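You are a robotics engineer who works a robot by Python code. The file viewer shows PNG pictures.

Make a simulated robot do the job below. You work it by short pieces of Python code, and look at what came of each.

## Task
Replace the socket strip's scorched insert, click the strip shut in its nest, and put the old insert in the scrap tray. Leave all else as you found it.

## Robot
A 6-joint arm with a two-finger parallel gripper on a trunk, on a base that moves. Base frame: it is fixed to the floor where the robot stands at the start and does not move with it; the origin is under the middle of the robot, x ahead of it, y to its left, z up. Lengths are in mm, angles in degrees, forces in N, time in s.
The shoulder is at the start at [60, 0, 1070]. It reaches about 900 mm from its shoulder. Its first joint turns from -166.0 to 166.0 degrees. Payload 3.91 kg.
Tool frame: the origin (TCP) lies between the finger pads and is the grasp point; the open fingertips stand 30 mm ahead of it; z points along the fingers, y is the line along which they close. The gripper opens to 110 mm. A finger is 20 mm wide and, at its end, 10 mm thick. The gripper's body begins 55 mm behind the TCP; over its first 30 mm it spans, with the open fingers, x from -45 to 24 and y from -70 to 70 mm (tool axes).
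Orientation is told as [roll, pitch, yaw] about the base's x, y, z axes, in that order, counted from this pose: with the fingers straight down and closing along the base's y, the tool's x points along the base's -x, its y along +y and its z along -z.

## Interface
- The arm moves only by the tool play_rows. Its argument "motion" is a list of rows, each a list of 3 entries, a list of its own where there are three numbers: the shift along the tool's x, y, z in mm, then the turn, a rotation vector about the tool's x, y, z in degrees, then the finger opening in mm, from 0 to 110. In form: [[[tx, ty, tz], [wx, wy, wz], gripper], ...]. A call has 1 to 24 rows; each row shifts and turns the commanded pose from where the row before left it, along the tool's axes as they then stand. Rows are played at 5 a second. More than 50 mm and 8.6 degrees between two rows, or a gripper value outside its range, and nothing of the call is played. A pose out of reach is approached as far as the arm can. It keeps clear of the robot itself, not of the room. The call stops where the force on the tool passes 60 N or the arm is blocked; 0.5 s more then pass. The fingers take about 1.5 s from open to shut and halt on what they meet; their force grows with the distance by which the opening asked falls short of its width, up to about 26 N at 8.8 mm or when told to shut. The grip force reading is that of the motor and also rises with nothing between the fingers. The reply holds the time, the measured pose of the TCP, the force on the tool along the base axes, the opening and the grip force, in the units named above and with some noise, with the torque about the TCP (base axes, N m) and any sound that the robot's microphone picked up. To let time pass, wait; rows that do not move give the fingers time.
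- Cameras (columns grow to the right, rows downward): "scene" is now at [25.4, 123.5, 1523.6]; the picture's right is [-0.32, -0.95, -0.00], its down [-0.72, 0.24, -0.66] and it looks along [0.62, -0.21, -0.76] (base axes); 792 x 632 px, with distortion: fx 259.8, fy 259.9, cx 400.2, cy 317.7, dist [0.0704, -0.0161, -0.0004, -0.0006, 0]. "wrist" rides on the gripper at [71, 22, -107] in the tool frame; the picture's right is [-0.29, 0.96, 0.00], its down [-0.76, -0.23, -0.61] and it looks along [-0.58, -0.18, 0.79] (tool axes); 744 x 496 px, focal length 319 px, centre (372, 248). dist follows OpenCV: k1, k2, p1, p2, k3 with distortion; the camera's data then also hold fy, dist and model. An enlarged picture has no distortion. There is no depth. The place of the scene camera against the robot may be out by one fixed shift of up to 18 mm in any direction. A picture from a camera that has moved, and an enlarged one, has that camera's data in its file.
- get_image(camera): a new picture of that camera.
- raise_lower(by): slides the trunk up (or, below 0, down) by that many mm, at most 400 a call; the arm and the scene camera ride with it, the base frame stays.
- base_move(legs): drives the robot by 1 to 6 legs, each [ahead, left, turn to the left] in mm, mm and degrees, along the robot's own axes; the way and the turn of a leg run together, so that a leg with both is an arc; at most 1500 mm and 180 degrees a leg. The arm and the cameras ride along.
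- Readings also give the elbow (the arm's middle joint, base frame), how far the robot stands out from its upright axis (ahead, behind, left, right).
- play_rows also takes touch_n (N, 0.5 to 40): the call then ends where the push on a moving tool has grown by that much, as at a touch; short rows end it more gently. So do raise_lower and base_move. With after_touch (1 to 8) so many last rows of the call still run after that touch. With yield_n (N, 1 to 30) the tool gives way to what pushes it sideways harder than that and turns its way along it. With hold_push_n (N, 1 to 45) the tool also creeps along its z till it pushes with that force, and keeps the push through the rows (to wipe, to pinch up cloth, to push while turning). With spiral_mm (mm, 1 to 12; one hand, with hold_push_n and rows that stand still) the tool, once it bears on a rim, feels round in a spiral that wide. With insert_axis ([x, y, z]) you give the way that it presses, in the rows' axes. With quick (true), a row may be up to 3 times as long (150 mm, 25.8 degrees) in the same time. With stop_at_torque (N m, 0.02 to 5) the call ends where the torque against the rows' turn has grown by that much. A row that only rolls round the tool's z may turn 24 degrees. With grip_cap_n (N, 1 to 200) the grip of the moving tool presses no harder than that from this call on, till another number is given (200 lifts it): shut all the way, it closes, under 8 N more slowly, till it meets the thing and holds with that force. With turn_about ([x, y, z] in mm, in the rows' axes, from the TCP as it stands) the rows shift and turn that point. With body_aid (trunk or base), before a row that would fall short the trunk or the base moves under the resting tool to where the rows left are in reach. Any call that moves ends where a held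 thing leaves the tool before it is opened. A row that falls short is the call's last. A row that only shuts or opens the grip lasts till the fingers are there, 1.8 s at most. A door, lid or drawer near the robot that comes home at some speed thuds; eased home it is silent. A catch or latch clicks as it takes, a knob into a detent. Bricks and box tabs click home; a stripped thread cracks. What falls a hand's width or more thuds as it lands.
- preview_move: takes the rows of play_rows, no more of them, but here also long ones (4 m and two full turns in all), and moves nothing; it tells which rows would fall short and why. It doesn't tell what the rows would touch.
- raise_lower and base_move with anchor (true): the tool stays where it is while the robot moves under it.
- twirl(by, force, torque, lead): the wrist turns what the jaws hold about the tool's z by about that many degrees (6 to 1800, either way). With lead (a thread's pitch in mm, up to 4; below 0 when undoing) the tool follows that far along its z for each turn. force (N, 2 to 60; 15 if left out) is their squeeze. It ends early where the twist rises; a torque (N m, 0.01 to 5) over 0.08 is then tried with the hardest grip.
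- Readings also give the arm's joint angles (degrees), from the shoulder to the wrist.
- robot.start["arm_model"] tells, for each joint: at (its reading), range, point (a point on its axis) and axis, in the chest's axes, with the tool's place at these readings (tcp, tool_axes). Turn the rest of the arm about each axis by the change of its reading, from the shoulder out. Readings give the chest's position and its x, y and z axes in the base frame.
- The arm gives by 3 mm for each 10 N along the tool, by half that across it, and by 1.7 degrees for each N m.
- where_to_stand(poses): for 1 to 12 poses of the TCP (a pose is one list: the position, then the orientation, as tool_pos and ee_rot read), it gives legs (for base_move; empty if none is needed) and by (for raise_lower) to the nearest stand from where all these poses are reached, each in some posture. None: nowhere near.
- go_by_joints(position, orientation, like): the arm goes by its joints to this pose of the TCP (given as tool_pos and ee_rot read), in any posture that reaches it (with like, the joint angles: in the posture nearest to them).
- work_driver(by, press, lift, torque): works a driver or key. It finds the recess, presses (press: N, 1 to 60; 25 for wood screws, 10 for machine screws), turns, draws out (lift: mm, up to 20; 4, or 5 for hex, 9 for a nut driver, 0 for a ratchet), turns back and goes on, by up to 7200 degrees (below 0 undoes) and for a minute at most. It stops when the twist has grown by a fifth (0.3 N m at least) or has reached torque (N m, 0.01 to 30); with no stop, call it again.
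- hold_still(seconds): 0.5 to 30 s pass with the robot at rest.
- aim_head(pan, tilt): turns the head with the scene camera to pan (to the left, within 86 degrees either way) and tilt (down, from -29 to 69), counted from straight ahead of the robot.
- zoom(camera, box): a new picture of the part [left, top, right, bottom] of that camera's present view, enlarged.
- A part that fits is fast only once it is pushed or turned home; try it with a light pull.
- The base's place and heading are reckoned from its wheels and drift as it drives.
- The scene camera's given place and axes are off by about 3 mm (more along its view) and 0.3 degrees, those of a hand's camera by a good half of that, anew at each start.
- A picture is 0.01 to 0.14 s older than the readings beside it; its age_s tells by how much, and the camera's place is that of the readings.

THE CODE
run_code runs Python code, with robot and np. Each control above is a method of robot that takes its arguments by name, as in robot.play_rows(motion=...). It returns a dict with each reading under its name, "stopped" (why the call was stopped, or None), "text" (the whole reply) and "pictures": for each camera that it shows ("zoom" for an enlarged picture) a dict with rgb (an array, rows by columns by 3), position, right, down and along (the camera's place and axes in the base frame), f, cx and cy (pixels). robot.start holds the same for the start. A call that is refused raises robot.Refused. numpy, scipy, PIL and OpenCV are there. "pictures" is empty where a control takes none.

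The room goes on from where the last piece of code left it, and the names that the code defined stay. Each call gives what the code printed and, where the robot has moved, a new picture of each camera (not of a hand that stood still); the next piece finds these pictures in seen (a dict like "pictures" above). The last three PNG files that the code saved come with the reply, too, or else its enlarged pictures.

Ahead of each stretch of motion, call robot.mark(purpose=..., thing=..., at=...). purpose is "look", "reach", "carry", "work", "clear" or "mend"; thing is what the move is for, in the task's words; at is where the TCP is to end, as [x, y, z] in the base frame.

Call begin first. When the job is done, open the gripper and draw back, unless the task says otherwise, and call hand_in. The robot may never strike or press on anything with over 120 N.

Request:
begin()

```text
The code runs in /workdir/runs/start0.
time_s: 0.0
tool_pos: [325.7, -339.4, 993.6]
ee_rot: [0.0, 0.0, -0.1]
ft_force: [0.6, 0.3, -0.5]
torque: [-0.01, -0.04, -0.01]
grip_width: 110.2
finger_force: 0.0
joint angles: [52.0, 30.4, 0.0, 90.7, 0.0, 59.0, -52.0]
elbow: [155.9, -125.5, 1400.1]
trunk travel left (down, up): [-510.0, 80.0]
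robot x, y, heading: [1.1, 1.1, -0.1]
stands out: [382.0, 296.0, 296.0, 410.0]
chest position: [-0.7, 0.1, 1069.6]
chest axes: [[1.0, 0.0, -0.0003], [0.0, 1.0, 0.0003], [0.0003, -0.0003, 1.0]]
head pan, tilt: [-18.7, 49.0]
at 0 s; pictures: scene, wrist
```

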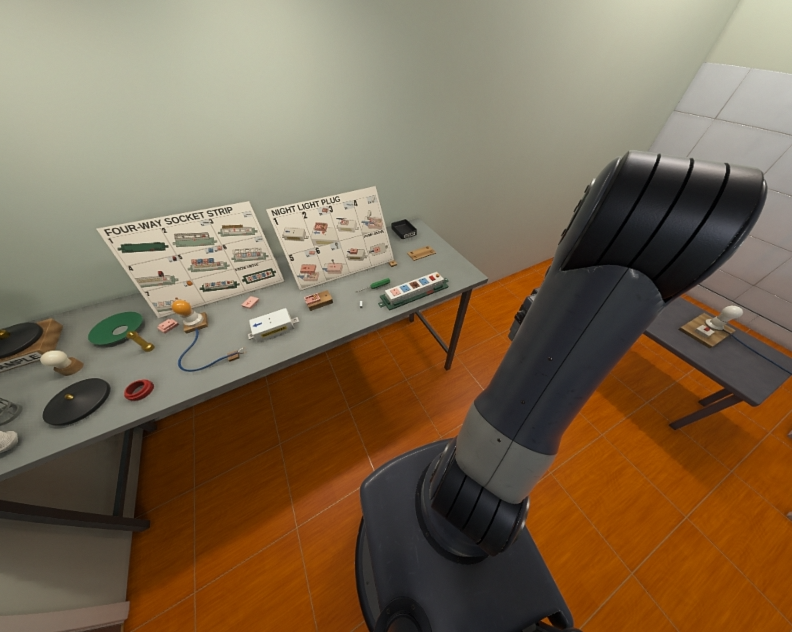

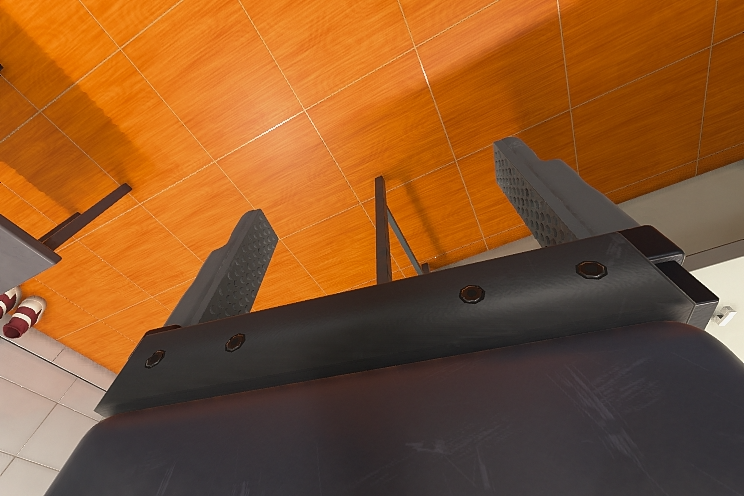

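```python
import numpy as np, cv2
from PIL import Image
print(robot.start.keys())
print(robot.start['arm_model'])
def Z(cam, box, name):
    r = robot.zoom(camera=cam, box=box)
    p = r['pictures']['zoom']
    Image.fromarray(p['rgb']).save(name)
    return p
p1=Z('scene',[90,190,300,330],'z1.png')
p2=Z('scene',[340,200,470,320],'z2.png')
p3=Z('scene',[220,270,350,360],'z3.png')
print({k:(v if k!='rgb' else v.shape) for k,v in p1.items()})
```

```text
dict_keys(['stopped', 'text', 'time_s', 'tool_pos', 'ee_rot', 'ft_force', 'torque', 'grip_width', 'finger_force', 'joint angles', 'elbow', 'trunk travel left (down, up)', 'robot x, y, heading', 'stands out', 'chest position', 'chest axes', 'head pan, tilt', 'pictures', 'arm_model'])
{'at': [51.98, 30.37, 0.0, 90.67, -0.01, 58.96, -51.98], 'range': [[-164.0, 164.0], [-84.0, 118.0], [0.0, 0.0], [2.0, 152.0], [-164.0, 164.0], [-115.0, 115.0], [-172.0, 172.0]], 'point': [[59.7, 0.3, -165.4], [59.7, 0.4, 0.2], [93.6, -43.1, 94.4], [156.9, -124.1, 329.5], [204.2, -184.5, 248.4], [324.8, -338.8, 130.6], [324.8, -338.8, 60.6]], 'axis': [[0.0003, -0.0003, -1.0], [0.7878, 0.6159, 0.0001], [0.0, 0.0, 0.0], [0.7878, 0.6159, 0.0001], [0.5279, -0.6752, -0.5152], [0.7878, 0.6159, 0.0], [0.0003, -0.0004, -1.0]], 'slides': [False, False, False, False, False, False, False], 'tcp': [324.8, -338.9, -74.4], 'tool_axes': [[-1.0, 0.0001, -0.0003], [0.0001, 1.0, -0.0004], [0.0003, -0.0004, -1.0]]}
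{'position': array([  25.4,  123.5, 1523.6]), 'right': array([-3.214e-01, -9.470e-01, -2.000e-04]), 'down': array([-0.7153,  0.2429, -0.6552]), 'along': array([ 0.6205, -0.2104, -0.7555]), 'f': 1063.5, 'cx': 1192.0, 'cy': 546.0, 'age_s': 0.04, 'rgb': (632, 792, 3)}
at 0 s; pictures: z1.png, z2.png, z3.png
```

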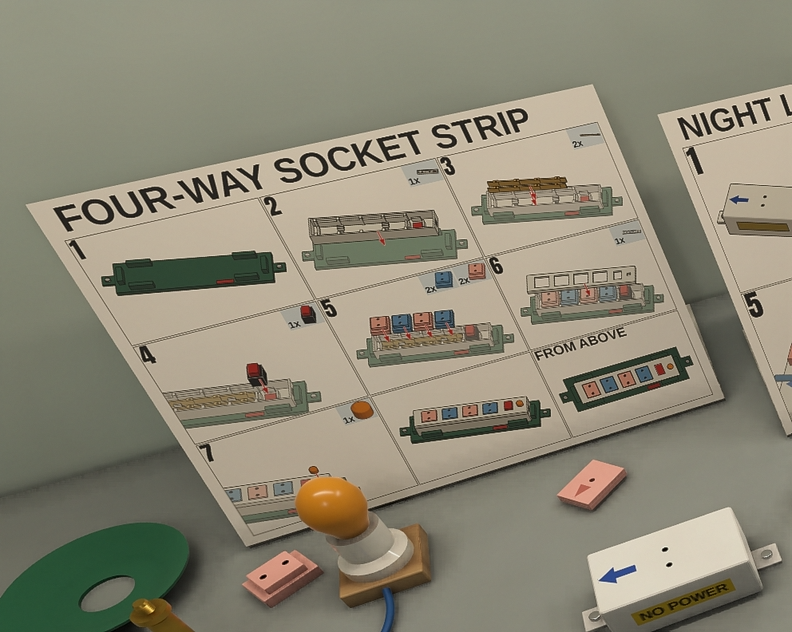

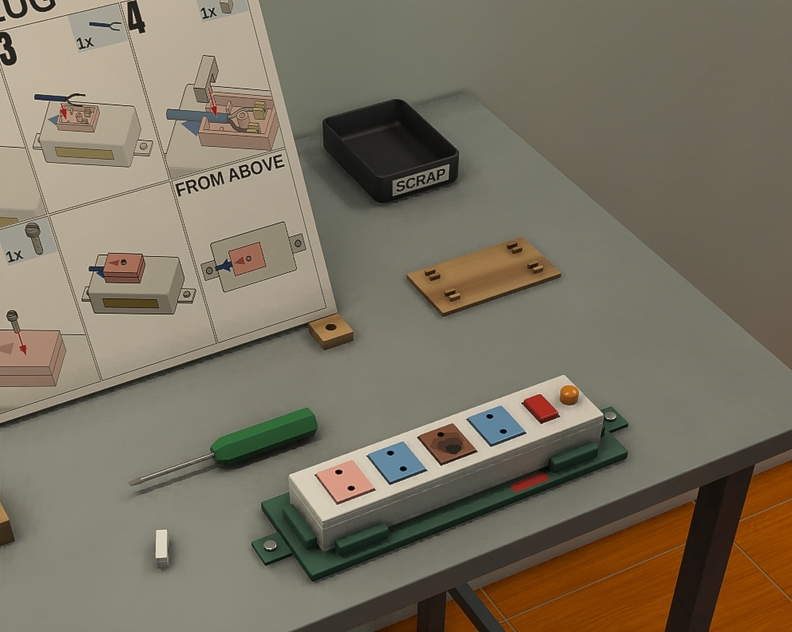

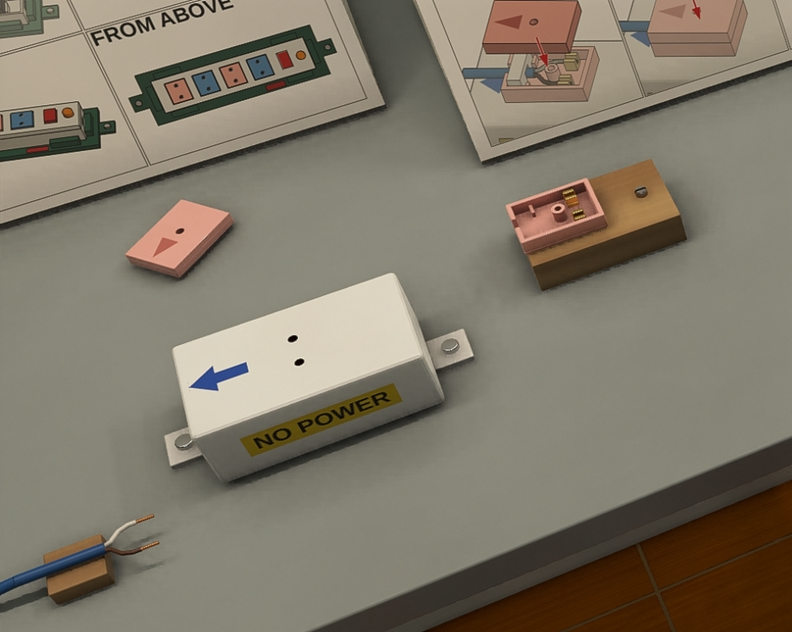

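```python
p1=Z('scene',[160,205,270,260],'z1.png')
p2=Z('scene',[170,240,285,305],'z2.png')
p3=Z('scene',[372,262,456,320],'z3.png')
```

```text
at 0 s; pictures: z1.png, z2.png, z3.png
```

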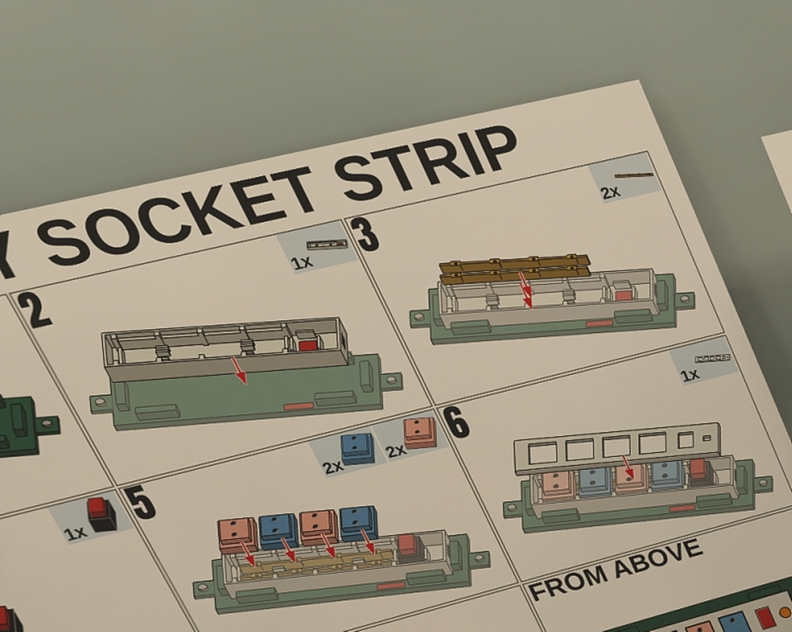

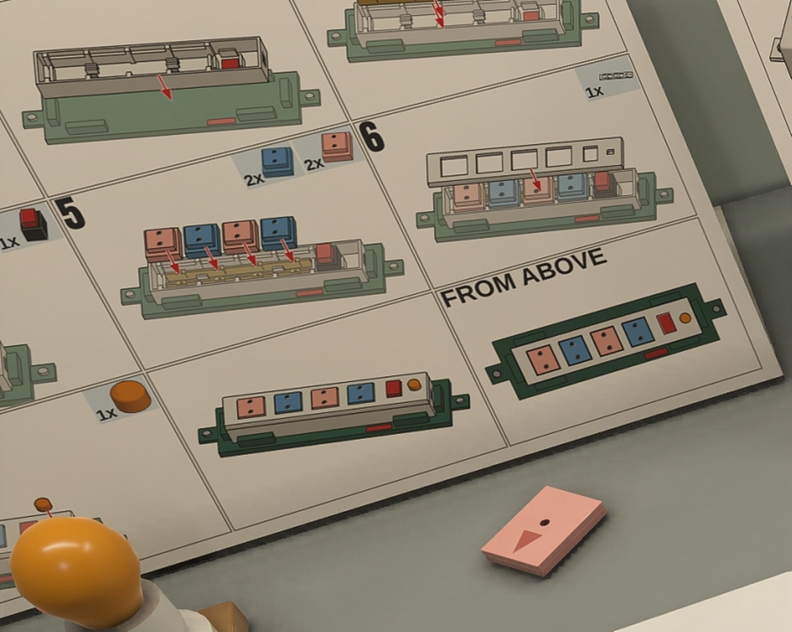

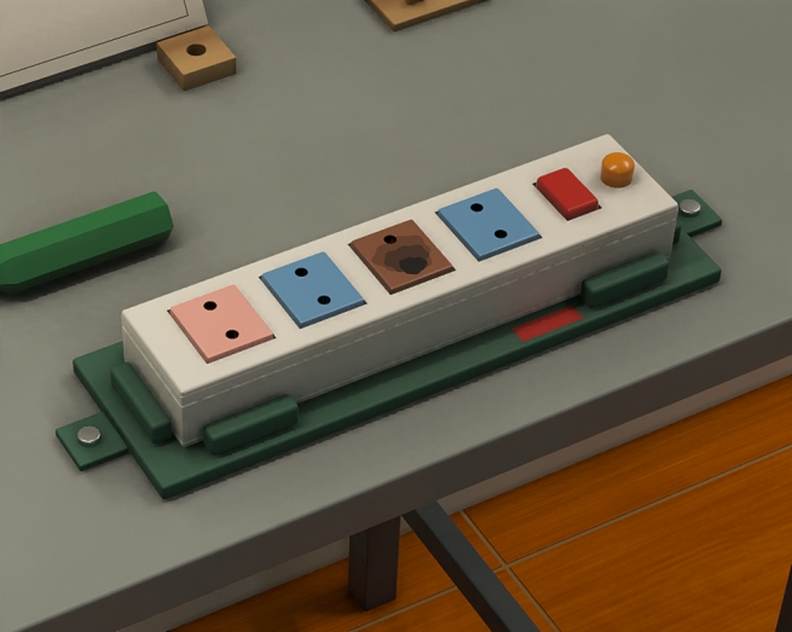

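```python
p1=Z('scene',[140,285,220,345],'z1.png')
p2=Z('scene',[0,290,180,470],'z2.png')
p3=Z('scene',[660,280,792,400],'z3.png')
```

```text
at 0 s; pictures: z1.png, z2.png, z3.png
```

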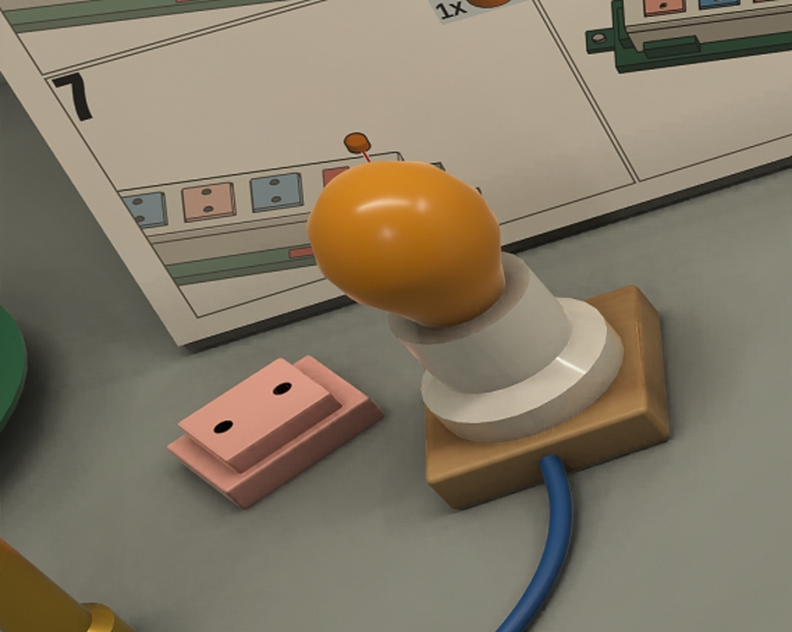

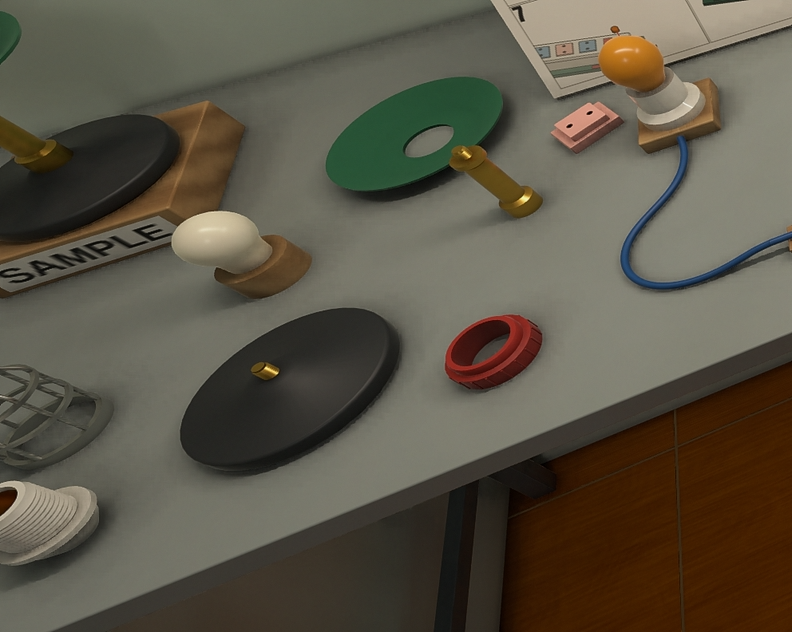

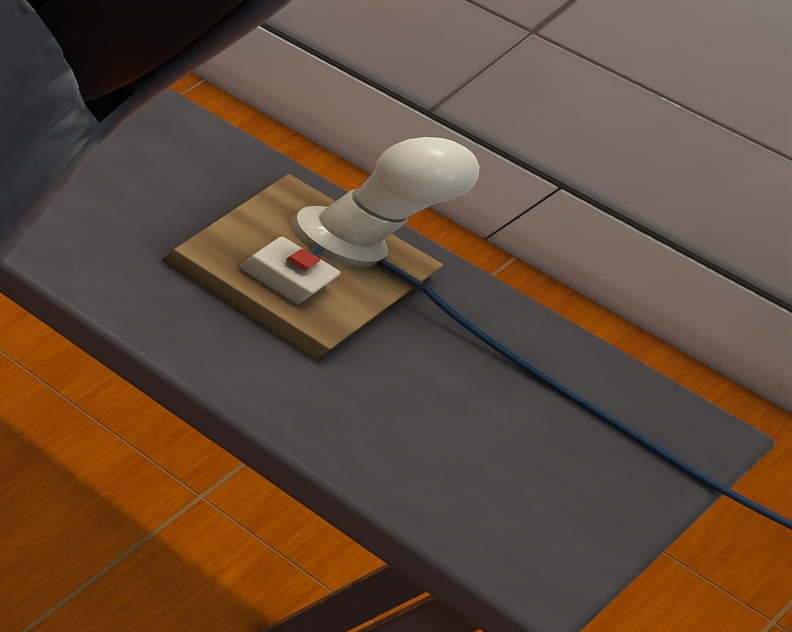

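```python
from scipy.spatial.transform import Rotation as Rot
def ray(p,u,v):
    if 'dist' in p and p.get('dist') is not None:
        K=np.array([[p['f'],0,p['cx']],[0,p.get('fy',p['f']),p['cy']],[0,0,1]])
        x,y=cv2.undistortPoints(np.array([[[u,v]]],float),K,np.array(p['dist'],float))[0,0]
    else:
        x=(u-p['cx'])/p['f']; y=(v-p['cy'])/p['f']
    d=np.array(p['along'])+x*np.array(p['right'])+y*np.array(p['down'])
    return np.array(p['position'],float), d/np.linalg.norm(d)
def onz(p,u,v,z):
    o,d=ray(p,u,v); return o+d*(z-o[2])/d[2]
def proj(p,X):
    X=np.atleast_2d(X)-np.array(p['position'])
    x=X@np.array(p['right']); y=X@np.array(p['down']); z=X@np.array(p['along'])
    if 'dist' in p and p.get('dist') is not None:
        K=np.array([[p['f'],0,p['cx']],[0,p.get('fy',p['f']),p['cy']],[0,0,1]])
        return cv2.projectPoints(np.stack([x,y,z],1),np.zeros(3),np.zeros(3),K,np.array(p['dist'],float))[0][:,0]
    return np.stack([p['cx']+p['f']*x/z,p['cy']+p['f']*y/z],1)
def tri(obs):
    A=np.zeros((3,3));b=np.zeros(3);rs=[]
    for p,u,v in obs:
        o,d=ray(p,u,v);M=np.eye(3)-np.outer(d,d);A+=M;b+=M@o;rs.append((o,M))
    X=np.linalg.solve(A,b)
    return X,[round(float(np.linalg.norm(M@(X-o))),2) for o,M in rs]
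np.set_printoptions(precision=2,suppress=True)
S0=robot.start['pictures']['scene']
print({k:v for k,v in S0.items() if k!='rgb'})
W0=robot.start['pictures']['wrist']
print({k:v for k,v in W0.items() if k!='rgb'})
pl=Z('scene',[380,265,512,380],'z1.png')
ps0=Z('scene',[372,262,456,320],'z2.png')
pi0=Z('scene',[140,285,220,345],'z3.png')
pt0=Z('scene',[340,200,470,320],'z3.png')
```

```text
{'position': array([  25.4,  123.5, 1523.6]), 'right': array([-0.32, -0.95, -0.  ]), 'down': array([-0.72,  0.24, -0.66]), 'along': array([ 0.62, -0.21, -0.76]), 'f': 259.8, 'cx': 400.2, 'cy': 317.7, 'fy': 259.9, 'dist': array([ 0.07, -0.02, -0.  , -0.  ,  0.  ]), 'model': 'radial', 'age_s': 0.04}
{'position': array([ 253.8, -317.7, 1100.8]), 'right': array([ 0.29,  0.96, -0.  ]), 'down': array([ 0.76, -0.23,  0.61]), 'along': array([ 0.58, -0.18, -0.79]), 'f': 319.4, 'cx': 372.0, 'cy': 248.0, 'age_s': 0.045}
at 0 s; pictures: z1.png, z2.png, z3.png
```

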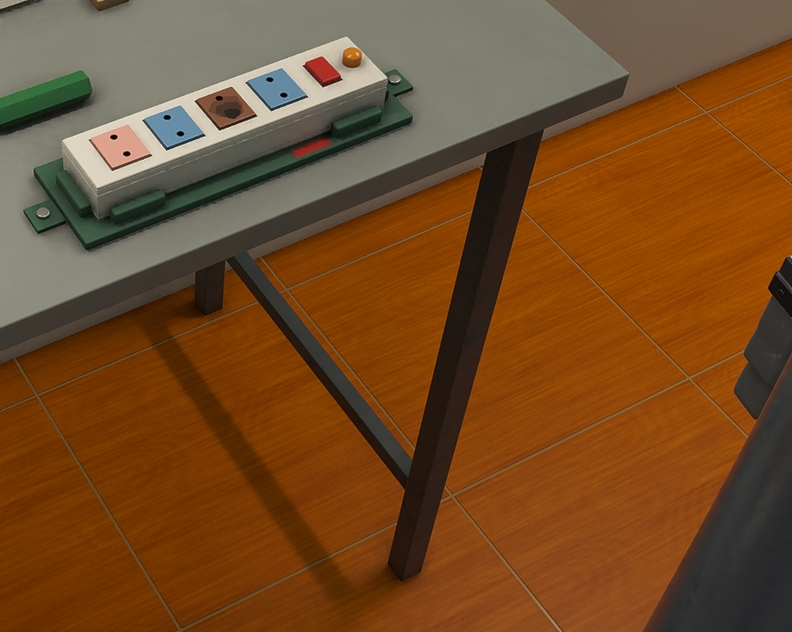

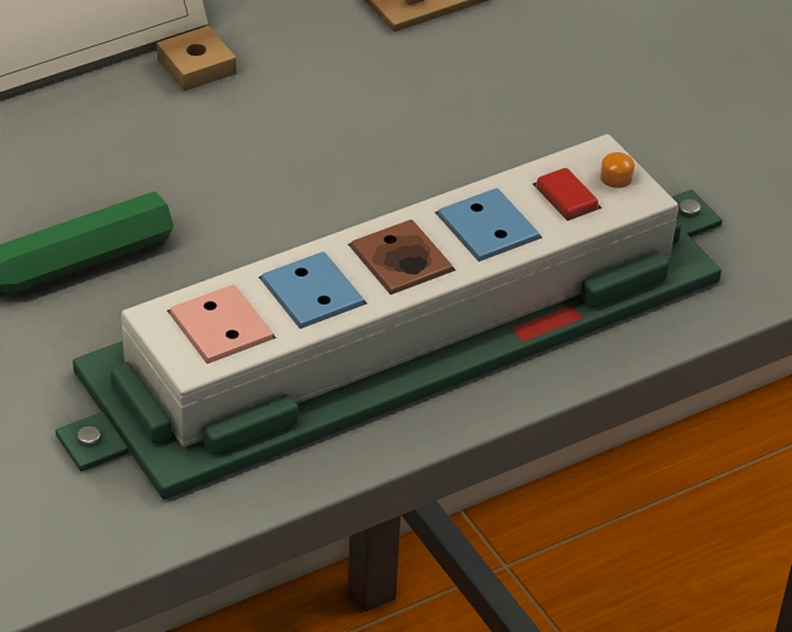

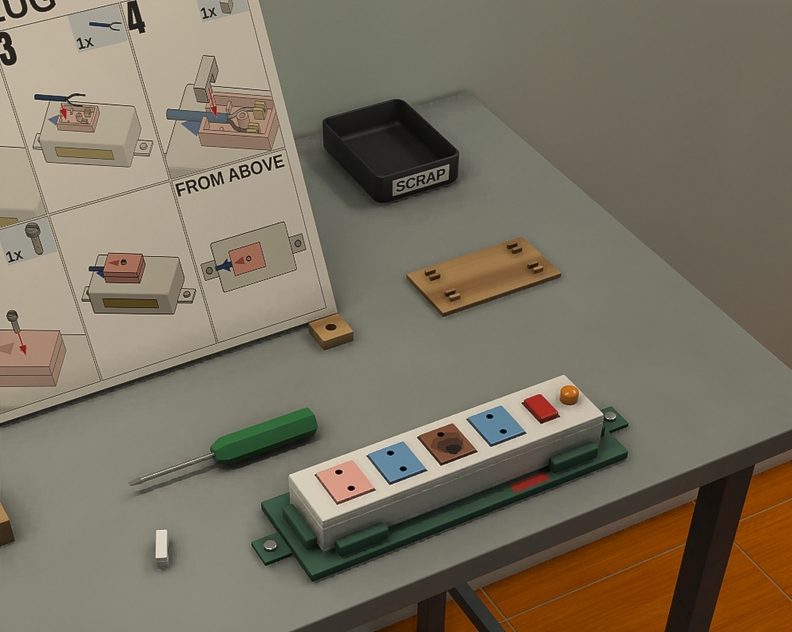

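```python
for uv in [(403,581),(388,564),(420,573),(205,315)]:
    print(onz(pl,*uv,0))
for z in [700,750,800,850,900]:
    print(z,'corner',onz(pl,629,73,z),'edge',onz(pl,0,329,z),'far corner',onz(pt0,468,90,z))
    c=[onz(ps0,*uv,z+38) for uv in [(122,312),(182,394),(678,204),(609,134)]]
    print('  strip',np.array(c).round(0).tolist(), np.linalg.norm(c[0]-c[1]), np.linalg.norm(c[2]-c[1]))
    print('  spare',onz(pi0,253,407,z+15),'tray',onz(pt0,390,150,z+10))
```

```text
[ 741.87 -442.89    0.  ]
[ 768.66 -435.73    0.  ]
[ 745.14 -466.87    0.  ]
[1206.85 -362.47    0.  ]
700 corner [ 803.67 -585.79  700.  ] edge [700.26   9.57 700.  ] far corner [1444.66 -478.95  700.  ]
  strip [[841.0, -82.0, 738.0], [781.0, -93.0, 738.0], [828.0, -360.0, 738.0], [887.0, -350.0, 738.0]] 61.22887894932663 271.38883689847216
  spare [951.58 766.49 715.  ] tray [1333.46 -342.95  710.  ]
750 corner [ 756.42 -542.73  750.  ] edge [659.29  16.49 750.  ] far corner [1358.5  -442.37  750.  ]
  strip [[789.0, -69.0, 788.0], [733.0, -79.0, 788.0], [776.0, -329.0, 788.0], [832.0, -320.0, 788.0]] 57.3319289143645 254.11612579240852
  spare [894.31 726.73 765.  ] tray [1253.08 -314.29  760.  ]
800 corner [ 709.18 -499.67  800.  ] edge [618.32  23.4  800.  ] far corner [1272.33 -405.8   800.  ]
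  strip [[737.0, -56.0, 838.0], [685.0, -65.0, 838.0], [725.0, -298.0, 838.0], [777.0, -290.0, 838.0]] 53.434978879402266 236.8434146863448
  spare [837.04 686.97 815.  ] tray [1172.69 -285.62  810.  ]
850 corner [ 661.93 -456.61  850.  ] edge [577.35  30.32 850.  ] far corner [1186.17 -369.23  850.  ]
  strip [[685.0, -43.0, 888.0], [637.0, -51.0, 888.0], [674.0, -268.0, 888.0], [723.0, -259.0, 888.0]] 49.538028844439914 219.5707035802812
  spare [779.77 647.21 865.  ] tray [1092.3  -256.95  860.  ]
900 corner [ 614.68 -413.55  900.  ] edge [536.38  37.24 900.  ] far corner [1100.01 -332.65  900.  ]
  strip [[633.0, -30.0, 938.0], [589.0, -38.0, 938.0], [623.0, -237.0, 938.0], [668.0, -229.0, 938.0]] 45.64107880947767 202.29799247421752
  spare [722.5  607.45 915.  ] tray [1011.91 -228.29  910.  ]
at 0 s; pictures: none, as the robot has not moved
```

```python
def frame(a):
    a=np.radians(a); return np.array([np.cos(a),np.sin(a),0]),np.array([-np.sin(a),np.cos(a),0])
def topview(p,z,a,nr,tr,s,grid=50,name='top.png',O=np.zeros(3)):
    N,T=frame(a)
    ns=np.arange(nr[1],nr[0],-1/s); ts=np.arange(tr[1],tr[0],-1/s)
    nn,tt=np.meshgrid(ns,ts,indexing='ij')
    X=nn[...,None]*N+tt[...,None]*T+np.array([O[0],O[1],z])
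    uv=proj(p,X.reshape(-1,3)).reshape(nn.shape+(2,)).astype(np.float32)
    im=cv2.remap(np.ascontiguousarray(p['rgb']),uv[...,0],uv[...,1],cv2.INTER_CUBIC)
    if grid:
        ov=im.copy()
        for g in np.arange(np.ceil(nr[0]/grid)*grid,nr[1],grid):
            y=int(round((nr[1]-g)*s)); cv2.line(ov,(0,y),(im.shape[1],y),(0,255,255),1)
        for g in np.arange(np.ceil(tr[0]/grid)*grid,tr[1],grid):
            x=int(round((tr[1]-g)*s)); cv2.line(ov,(x,0),(x,im.shape[0]),(0,255,255),1)
        im=cv2.addWeighted(im,0.75,ov,0.25,0)
        for g in np.arange(np.ceil(nr[0]/grid)*grid,nr[1],grid):
            y=int(round((nr[1]-g)*s)); cv2.putText(im,'%d'%g,(0,y-2),0,0.35,(255,255,0),1)
        for g in np.arange(np.ceil(tr[0]/grid)*grid,tr[1],grid):
            x=int(round((tr[1]-g)*s)); cv2.putText(im,'%d'%g,(x+1,10),0,0.35,(255,255,0),1)
    if name: Image.fromarray(im).save(name)
    return im
pa=Z('scene',[270,180,500,350],'z1.png')
pb=Z('scene',[70,190,310,400],'z1.png')
topview(pa,795,9.9,(580,1250),(-700,150),1.2,name='t1.png')
topview(pb,795,9.9,(580,1250),(0,850),1.2,name='t2.png')
pc=Z('scene',[320,400,600,632],'z3.png')
for z in (800,850,900): print(z,onz(S0,362,487,z),onz(S0,450,438,z),onz(S0,400,456,z))
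for z in (200,300,400): print(z,onz(S0,355,570,z),onz(S0,361,522,z),onz(S0,366,628,z))
for z in (500,600,750): print(z,onz(S0,647,331,z),onz(S0,753,405,z),onz(S0,680,297,z))
```

```text
800 [156.64 172.41 800.  ] [185.82 -67.69 800.  ] [187.87  68.94 800.  ]
850 [147.57 169.03 850.  ] [174.74 -54.48 850.  ] [176.65  72.71 850.  ]
900 [138.51 165.65 900.  ] [163.65 -41.27 900.  ] [165.42  76.48 900.  ]
200 [ 36.6  289.69 200.  ] [156.65 241.4  200.  ] [-102.13  282.46  200.  ]
300 [ 35.75 277.13 300.  ] [146.74 232.49 300.  ] [-92.49 270.45 300.  ]
400 [ 34.91 264.58 400.  ] [136.82 223.58 400.  ] [-82.86 258.44 400.  ]
500 [  406.39 -1252.03   500.  ] [   12.81 -1297.83   500.  ] [  526.58 -1609.26   500.  ]
600 [  369.17 -1117.65   600.  ] [   14.04 -1158.98   600.  ] [  477.62 -1439.98   600.  ]
750 [ 313.34 -916.07  750.  ] [  15.88 -950.69  750.  ] [  404.17 -1186.05   750.  ]
at 0 s; pictures: t1.png, t2.png, z3.png
```

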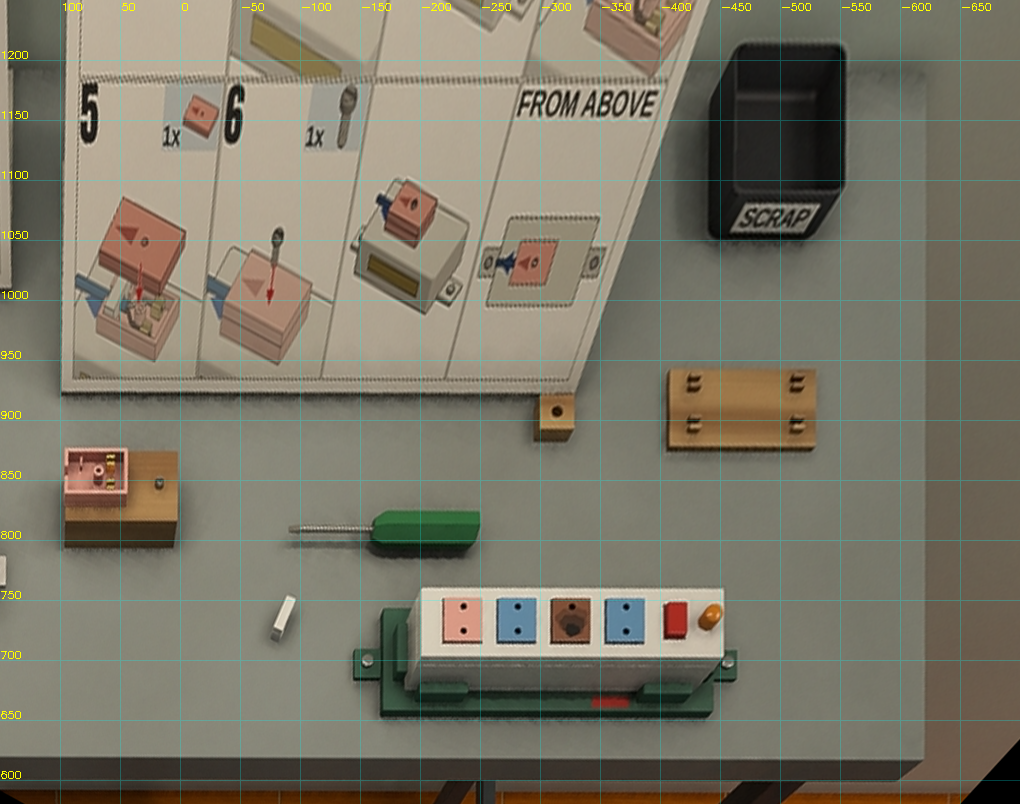

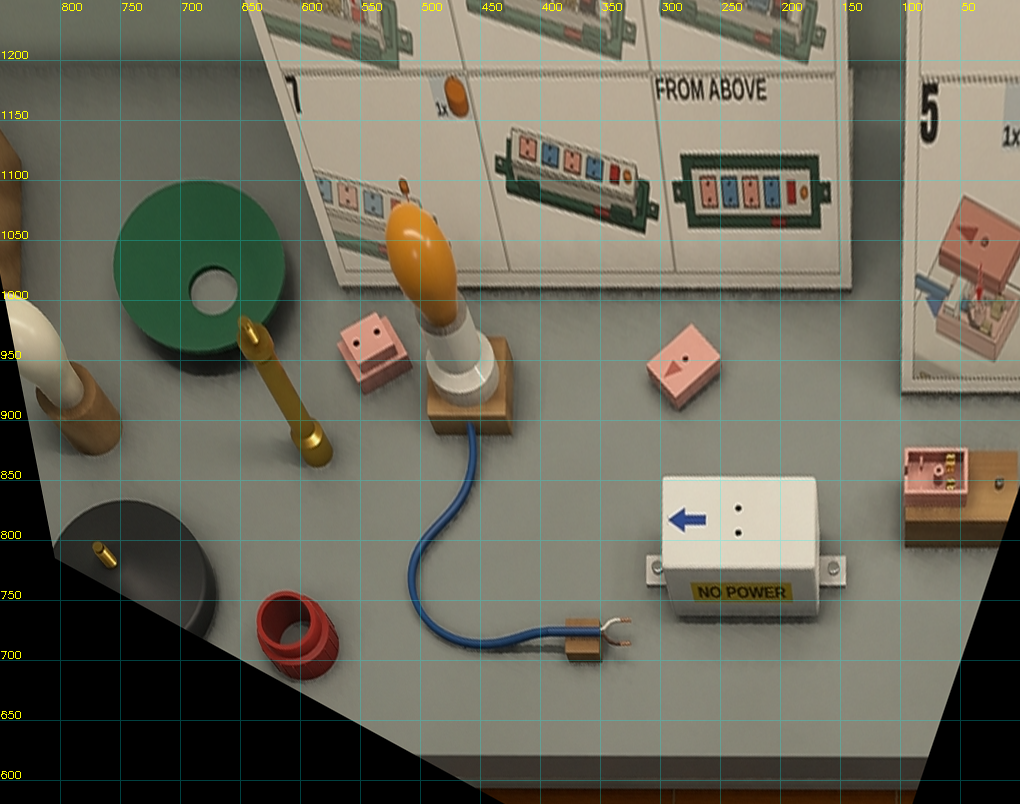

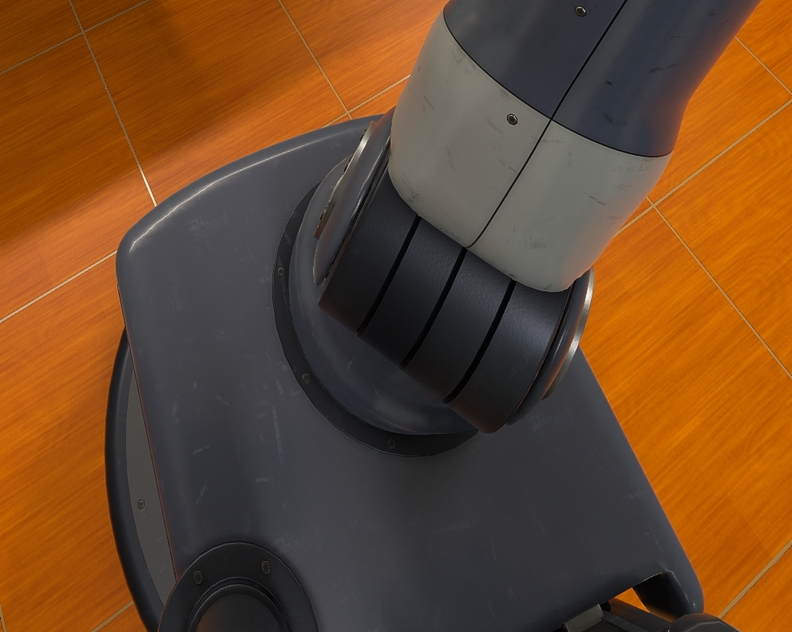

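```python
A0=9.9
N,T=frame(A0)
def P(n,t,z): return n*N+t*T+np.array([0,0,z])
def NT(X): X=np.array(X); return np.array([X@N,X@T,X[...,2]]).T
last=robot.start
def show(r):
    global last
    last=r
    print(r['text'])
def leg_to(n,t,h):
    x,y,th=last['robot x, y, heading']
    d=P(n,t,0)[:2]-[x,y]; dth=np.radians(h-th); a=-(np.radians(th)+dth/2)
    v=np.array([[np.cos(a),-np.sin(a)],[np.sin(a),np.cos(a)]])@d/np.sinc(dth/2/np.pi)
    return [float(v[0]),float(v[1]),float(h-th)]
lg=leg_to(350,-325,A0); print(lg)
robot.mark(purpose='reach',thing='socket strip',at=P(350+325,-325-339,994).tolist())
show(robot.base_move(legs=[lg]))
show(robot.aim_head(pan=0,tilt=58))
```

```text
[376.2812313712316, -294.6346075682828, 10.0]
time_s: 2.9
tool_pos: [786.5, -547.3, 995.4]
ee_rot: [0.1, -0.1, 9.5]
ft_force: [0.2, -0.5, 0.0]
torque: [-0.02, 0.01, 0.0]
grip_width: 110.2
finger_force: 0.1
joint angles: [52.0, 30.4, 0.0, 90.6, 0.0, 59.0, -52.0]
elbow: [585.1, -362.8, 1400.6]
trunk travel left (down, up): [-510.0, 80.0]
robot x, y, heading: [411.8, -260.8, 9.7]
stands out: [381.0, 296.0, 296.0, 409.0]
chest position: [409.3, -265.3, 1069.0]
chest axes: [[0.9862, 0.1653, -0.0001], [-0.1653, 0.9862, 0.0001], [0.0001, -0.0001, 1.0]]
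head pan, tilt: [-18.7, 49.0]
time_s: 4.1
tool_pos: [786.6, -547.5, 995.2]
ee_rot: [0.1, -0.1, 9.5]
ft_force: [0.7, 0.2, 0.5]
torque: [-0.01, -0.01, 0.01]
grip_width: 110.2
finger_force: 0.0
joint angles: [52.0, 30.4, 0.0, 90.6, 0.0, 59.0, -52.0]
elbow: [585.1, -362.8, 1400.6]
trunk travel left (down, up): [-510.0, 80.0]
robot x, y, heading: [411.7, -260.8, 9.7]
stands out: [382.0, 296.0, 296.0, 410.0]
chest position: [409.5, -265.5, 1069.0]
chest axes: [[0.9863, 0.1652, -0.0003], [-0.1652, 0.9863, 0.0003], [0.0004, -0.0003, 1.0]]
head pan, tilt: [-0.1, 58.0]
at 4 s; pictures: scene, wrist
```

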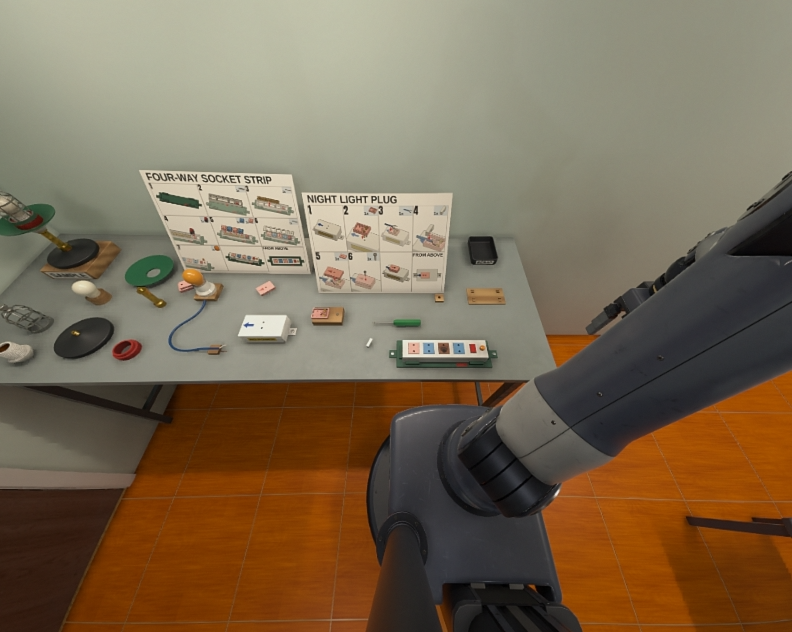

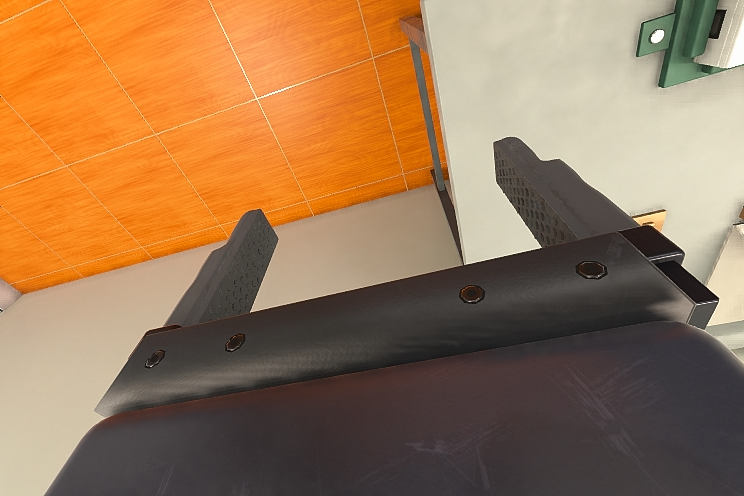

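```python
S1=seen['scene']; W1=seen['wrist']
ps1=Z('scene',[385,320,503,385],'z1.png')
ps1b=Z('scene',[445,330,503,375],'z2.png')
pw1=Z('wrist',[620,0,744,100],'z3.png')
print(S1['position'],W1['position'])
```

```text
[ 403.4 -111.8 1510.4] [ 713.  -536.6 1101.8]
at 4 s; pictures: z1.png, z2.png, z3.png
```

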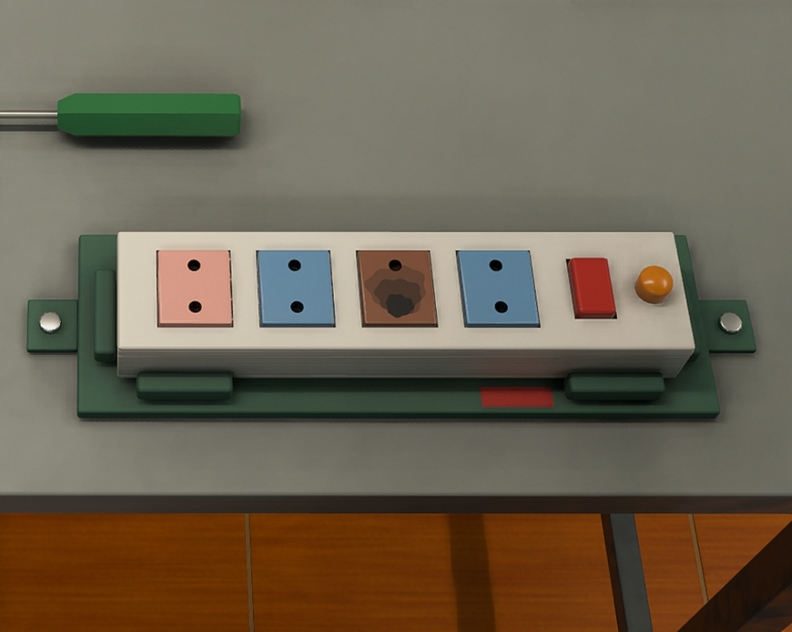

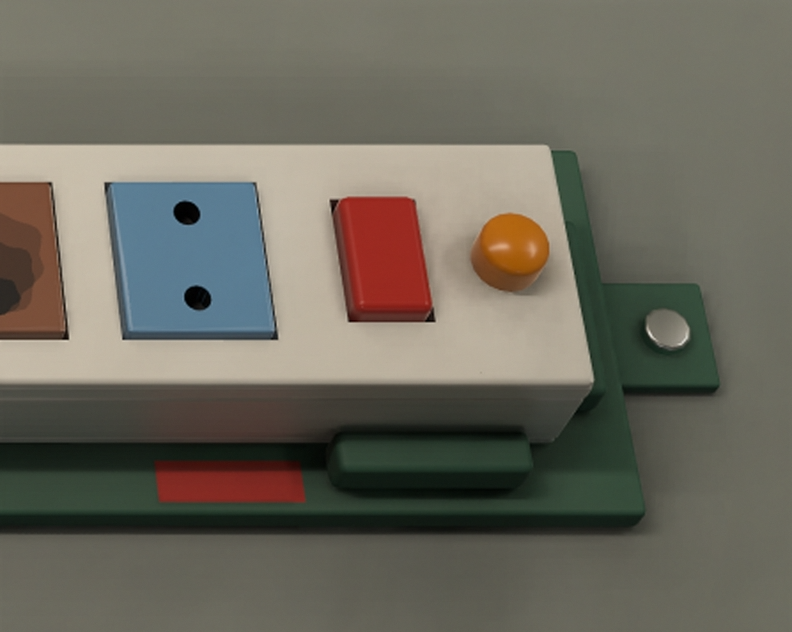

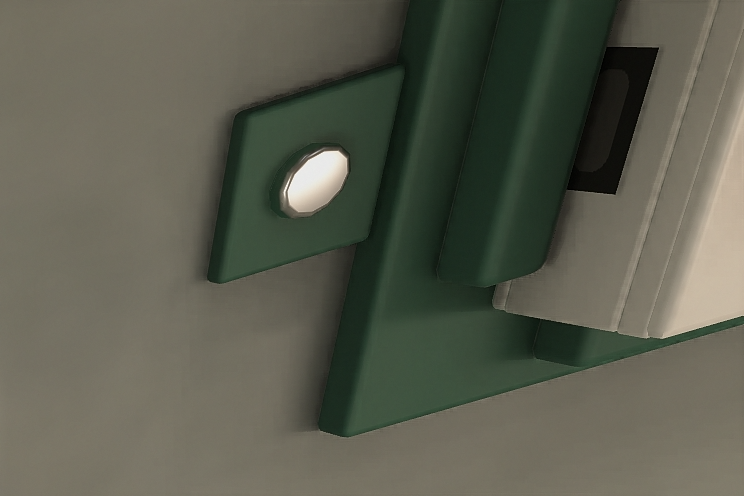

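```python
for nm,a,b in [('boltR',(690,206),(731,322)),('boltL',(89,434),(50,322)),('BL',(122,312),(118,232)),('FL',(182,394),(118,349)),('FR',(678,204),(694,349)),('BR',(609,134),(673,232)),('h1',(210,305),(194,265)),('h2',(232,334),(195,307)),('h7',(477,207),(496,265)),('h8',(501,234),(501,307))]:
    X,e=tri([(ps0,*a),(ps1,*b)]); print(nm,NT(X),e)
X,e=tri([(ps1,731,322),(pw1,317,183)]); print('bolt w',NT(X),e)
X,e=tri([(ps1,673,232),(pw1,664,337)]); print('BR w',NT(X),e)
X,e=tri([(ps1b,698,284),(pw1,220,283)]); print('tab w',NT(X),e)
def onplane(p,u,v,nrm,c):
    o,d=ray(p,u,v); return o+d*(c-o@nrm)/(d@nrm)
Xc,_=tri([(ps1,673,232),(pw1,664,337)])
for uv in [(664,337),(646,335),(617,331),(505,309),(493,303),(659,47),(615,194)]:
    print(uv,NT(onplane(pw1,*uv,T,Xc@T)))
```

```text
boltR [ 698.87 -458.92  793.13] [1.7, 1.7]
boltL [ 701.46 -157.81  792.11] [0.94, 0.94]
BL [ 729.2  -188.26  824.52] [0.75, 0.75]
FL [ 673.66 -187.54  825.76] [0.74, 0.74]
FR [ 671.06 -427.4   828.25] [1.58, 1.58]
BR [ 726.96 -429.49  825.76] [1.47, 1.47]
h1 [ 711.16 -220.39  828.74] [1.07, 1.07]
h2 [ 691.35 -220.09  829.01] [1.06, 1.06]
h7 [ 710.07 -349.65  829.07] [1.36, 1.36]
h8 [ 690.27 -349.25  829.27] [1.31, 1.31]
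bolt w [ 690.74 -451.87  814.43] [2.29, 2.29]
BR w [ 717.08 -423.04  846.7 ] [1.59, 1.59]
tab w [ 701.93 -461.55  811.63] [2.11, 2.11]
(664, 337) [ 718.46 -423.04  847.49]
(646, 335) [ 718.61 -423.04  844.65]
(617, 331) [ 718.77 -423.04  839.91]
(505, 309) [ 718.55 -423.04  819.65]
(493, 303) [ 718.03 -423.04  817.13]
(659, 47) [ 684.22 -423.04  833.19]
(615, 194) [ 701.81 -423.04  833.03]
at 4 s; pictures: none, as the robot has not moved
```

```python
R0=np.diag([-1.,1,-1])
def RM(rpy): return Rot.from_euler('xyz',rpy,degrees=True).as_matrix()@R0
def cur(): return np.array(last['tool_pos'],float),RM(last['ee_rot'])
G=[110.]
def plan(pos,rpy=None,grip=None,via=(),v=40,w=8,start=None,blend=25,gspan=(0,1),rspan=(0,1),nmin=1):
    p0,Ra=start if start is not None else cur()
    Rb=Ra if rpy is None else RM(rpy)
    pts=[p0]+[np.array(q,float) for q in via]+[np.array(pos,float)]
    path=[pts[0]]
    for i in range(1,len(pts)-1):
        a,b,c=pts[i-1],pts[i],pts[i+1]
        r1=min(blend,np.linalg.norm(a-b)/2); r2=min(blend,np.linalg.norm(c-b)/2)
        s=b+(a-b)/np.linalg.norm(a-b)*r1; e=b+(c-b)/np.linalg.norm(c-b)*r2
        for u in np.linspace(0,1,12): path.append((1-u)**2*s+2*u*(1-u)*b+u*u*e)
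    path.append(pts[-1]); path=np.array(path)
    L=np.r_[0,np.cumsum(np.linalg.norm(np.diff(path,axis=0),axis=1)+1e-9)]
    rv=Rot.from_matrix(Ra.T@Rb).as_rotvec()
    g0=G[0]; g1=g0 if grip is None else grip
    for n in range(nmin,200):
        wts=np.ones(n)
        if n>=3: wts[0]=wts[-1]=0.5
        if n>=7: wts[0]=wts[-1]=0.35; wts[1]=wts[-2]=0.75
        us=np.cumsum(wts)/wts.sum()
        rows=[];pp,Rp=p0,Ra;ok=True
        for u in us:
            q=np.array([np.interp(u*L[-1],L,path[:,k]) for k in range(3)])
            ur=np.clip((u-rspan[0])/(rspan[1]-rspan[0]),0,1); ug=np.clip((u-gspan[0])/(gspan[1]-gspan[0]),0,1)
            Rq=Ra@Rot.from_rotvec(rv*ur).as_matrix()
            d=Rp.T@(q-pp); wv=Rot.from_matrix(Rp.T@Rq).as_rotvec(degrees=True)
            if np.linalg.norm(d)>v or np.linalg.norm(wv)>w: ok=False;break
            rows.append([d.tolist(),wv.tolist(),float(g0+(g1-g0)*ug)]); pp,Rp=q,Rq
        if ok: return rows
def brief(r):
    global last
    last=r
    keep=[l for l in r['text'].split('\n') if not l.startswith(('elbow','trunk','robot x','stands','chest','head','tool_pos'))]
    print('NT',NT(r['tool_pos']),'|',' | '.join(keep))
def play(rows,**k):
    for i in range(0,len(rows),24):
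        r=robot.play_rows(motion=rows[i:i+24],**k); G[0]=rows[i:i+24][-1][2]; brief(r)
        if r['stopped']: print('STOPPED',r['stopped']); break
    return r
def go(pos,rpy=None,grip=None,opts={},**k): return play(plan(pos,rpy,grip,**k),**opts)
YAW=A0+90
tgt=P(691,-305,975)
rows=plan(tgt,[0,0,YAW],76)
print(len(rows),robot.preview_move(motion=rows)['text'])
robot.mark(purpose='reach',thing="socket strip's lid",at=P(691,-303,872).tolist())
r=play(rows)
```

```text
14 every row is in reach
NT [ 691.3  -303.58  974.3 ] | time_s: 7.5 | ee_rot: [0.0, 0.0, 99.8] | ft_force: [-0.7, -0.5, 0.0] | torque: [0.0, -0.01, 0.0] | grip_width: 75.9 | finger_force: 0.0 | joint angles: [-6.4, 12.5, 0.0, 120.7, 0.0, 46.8, -83.9] | joints allow a turn about the tool's z of: [250.0, -80.0]
at 7 s; pictures: scene, wrist
```

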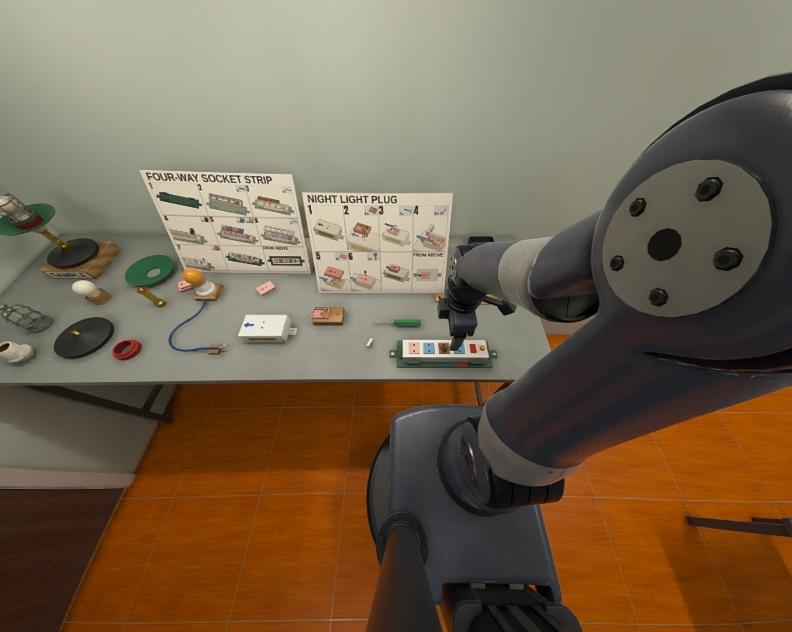

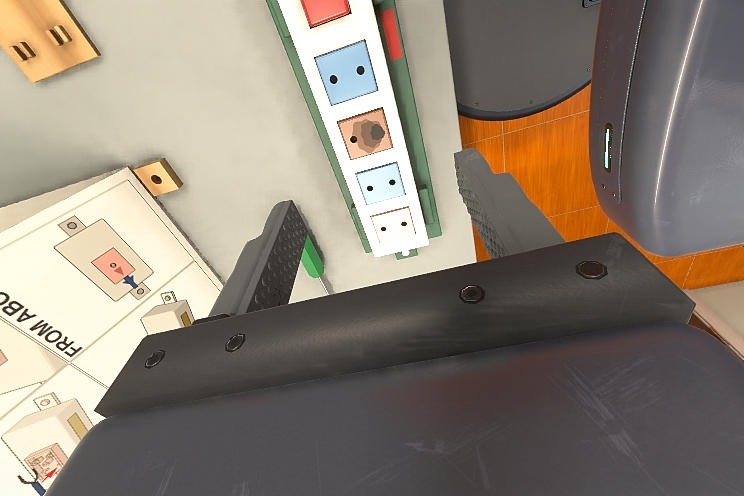

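```python
W2=seen['wrist']; S2=seen['scene']; L2=dict(last)
pw2a=Z('wrist',[250,0,450,135],'z1.png')
pw2b=Z('wrist',[280,135,480,270],'z2.png')
ps2=Z('scene',[410,290,510,370],'z3.png')
```

```text
at 7 s; pictures: z1.png, z2.png, z3.png
```

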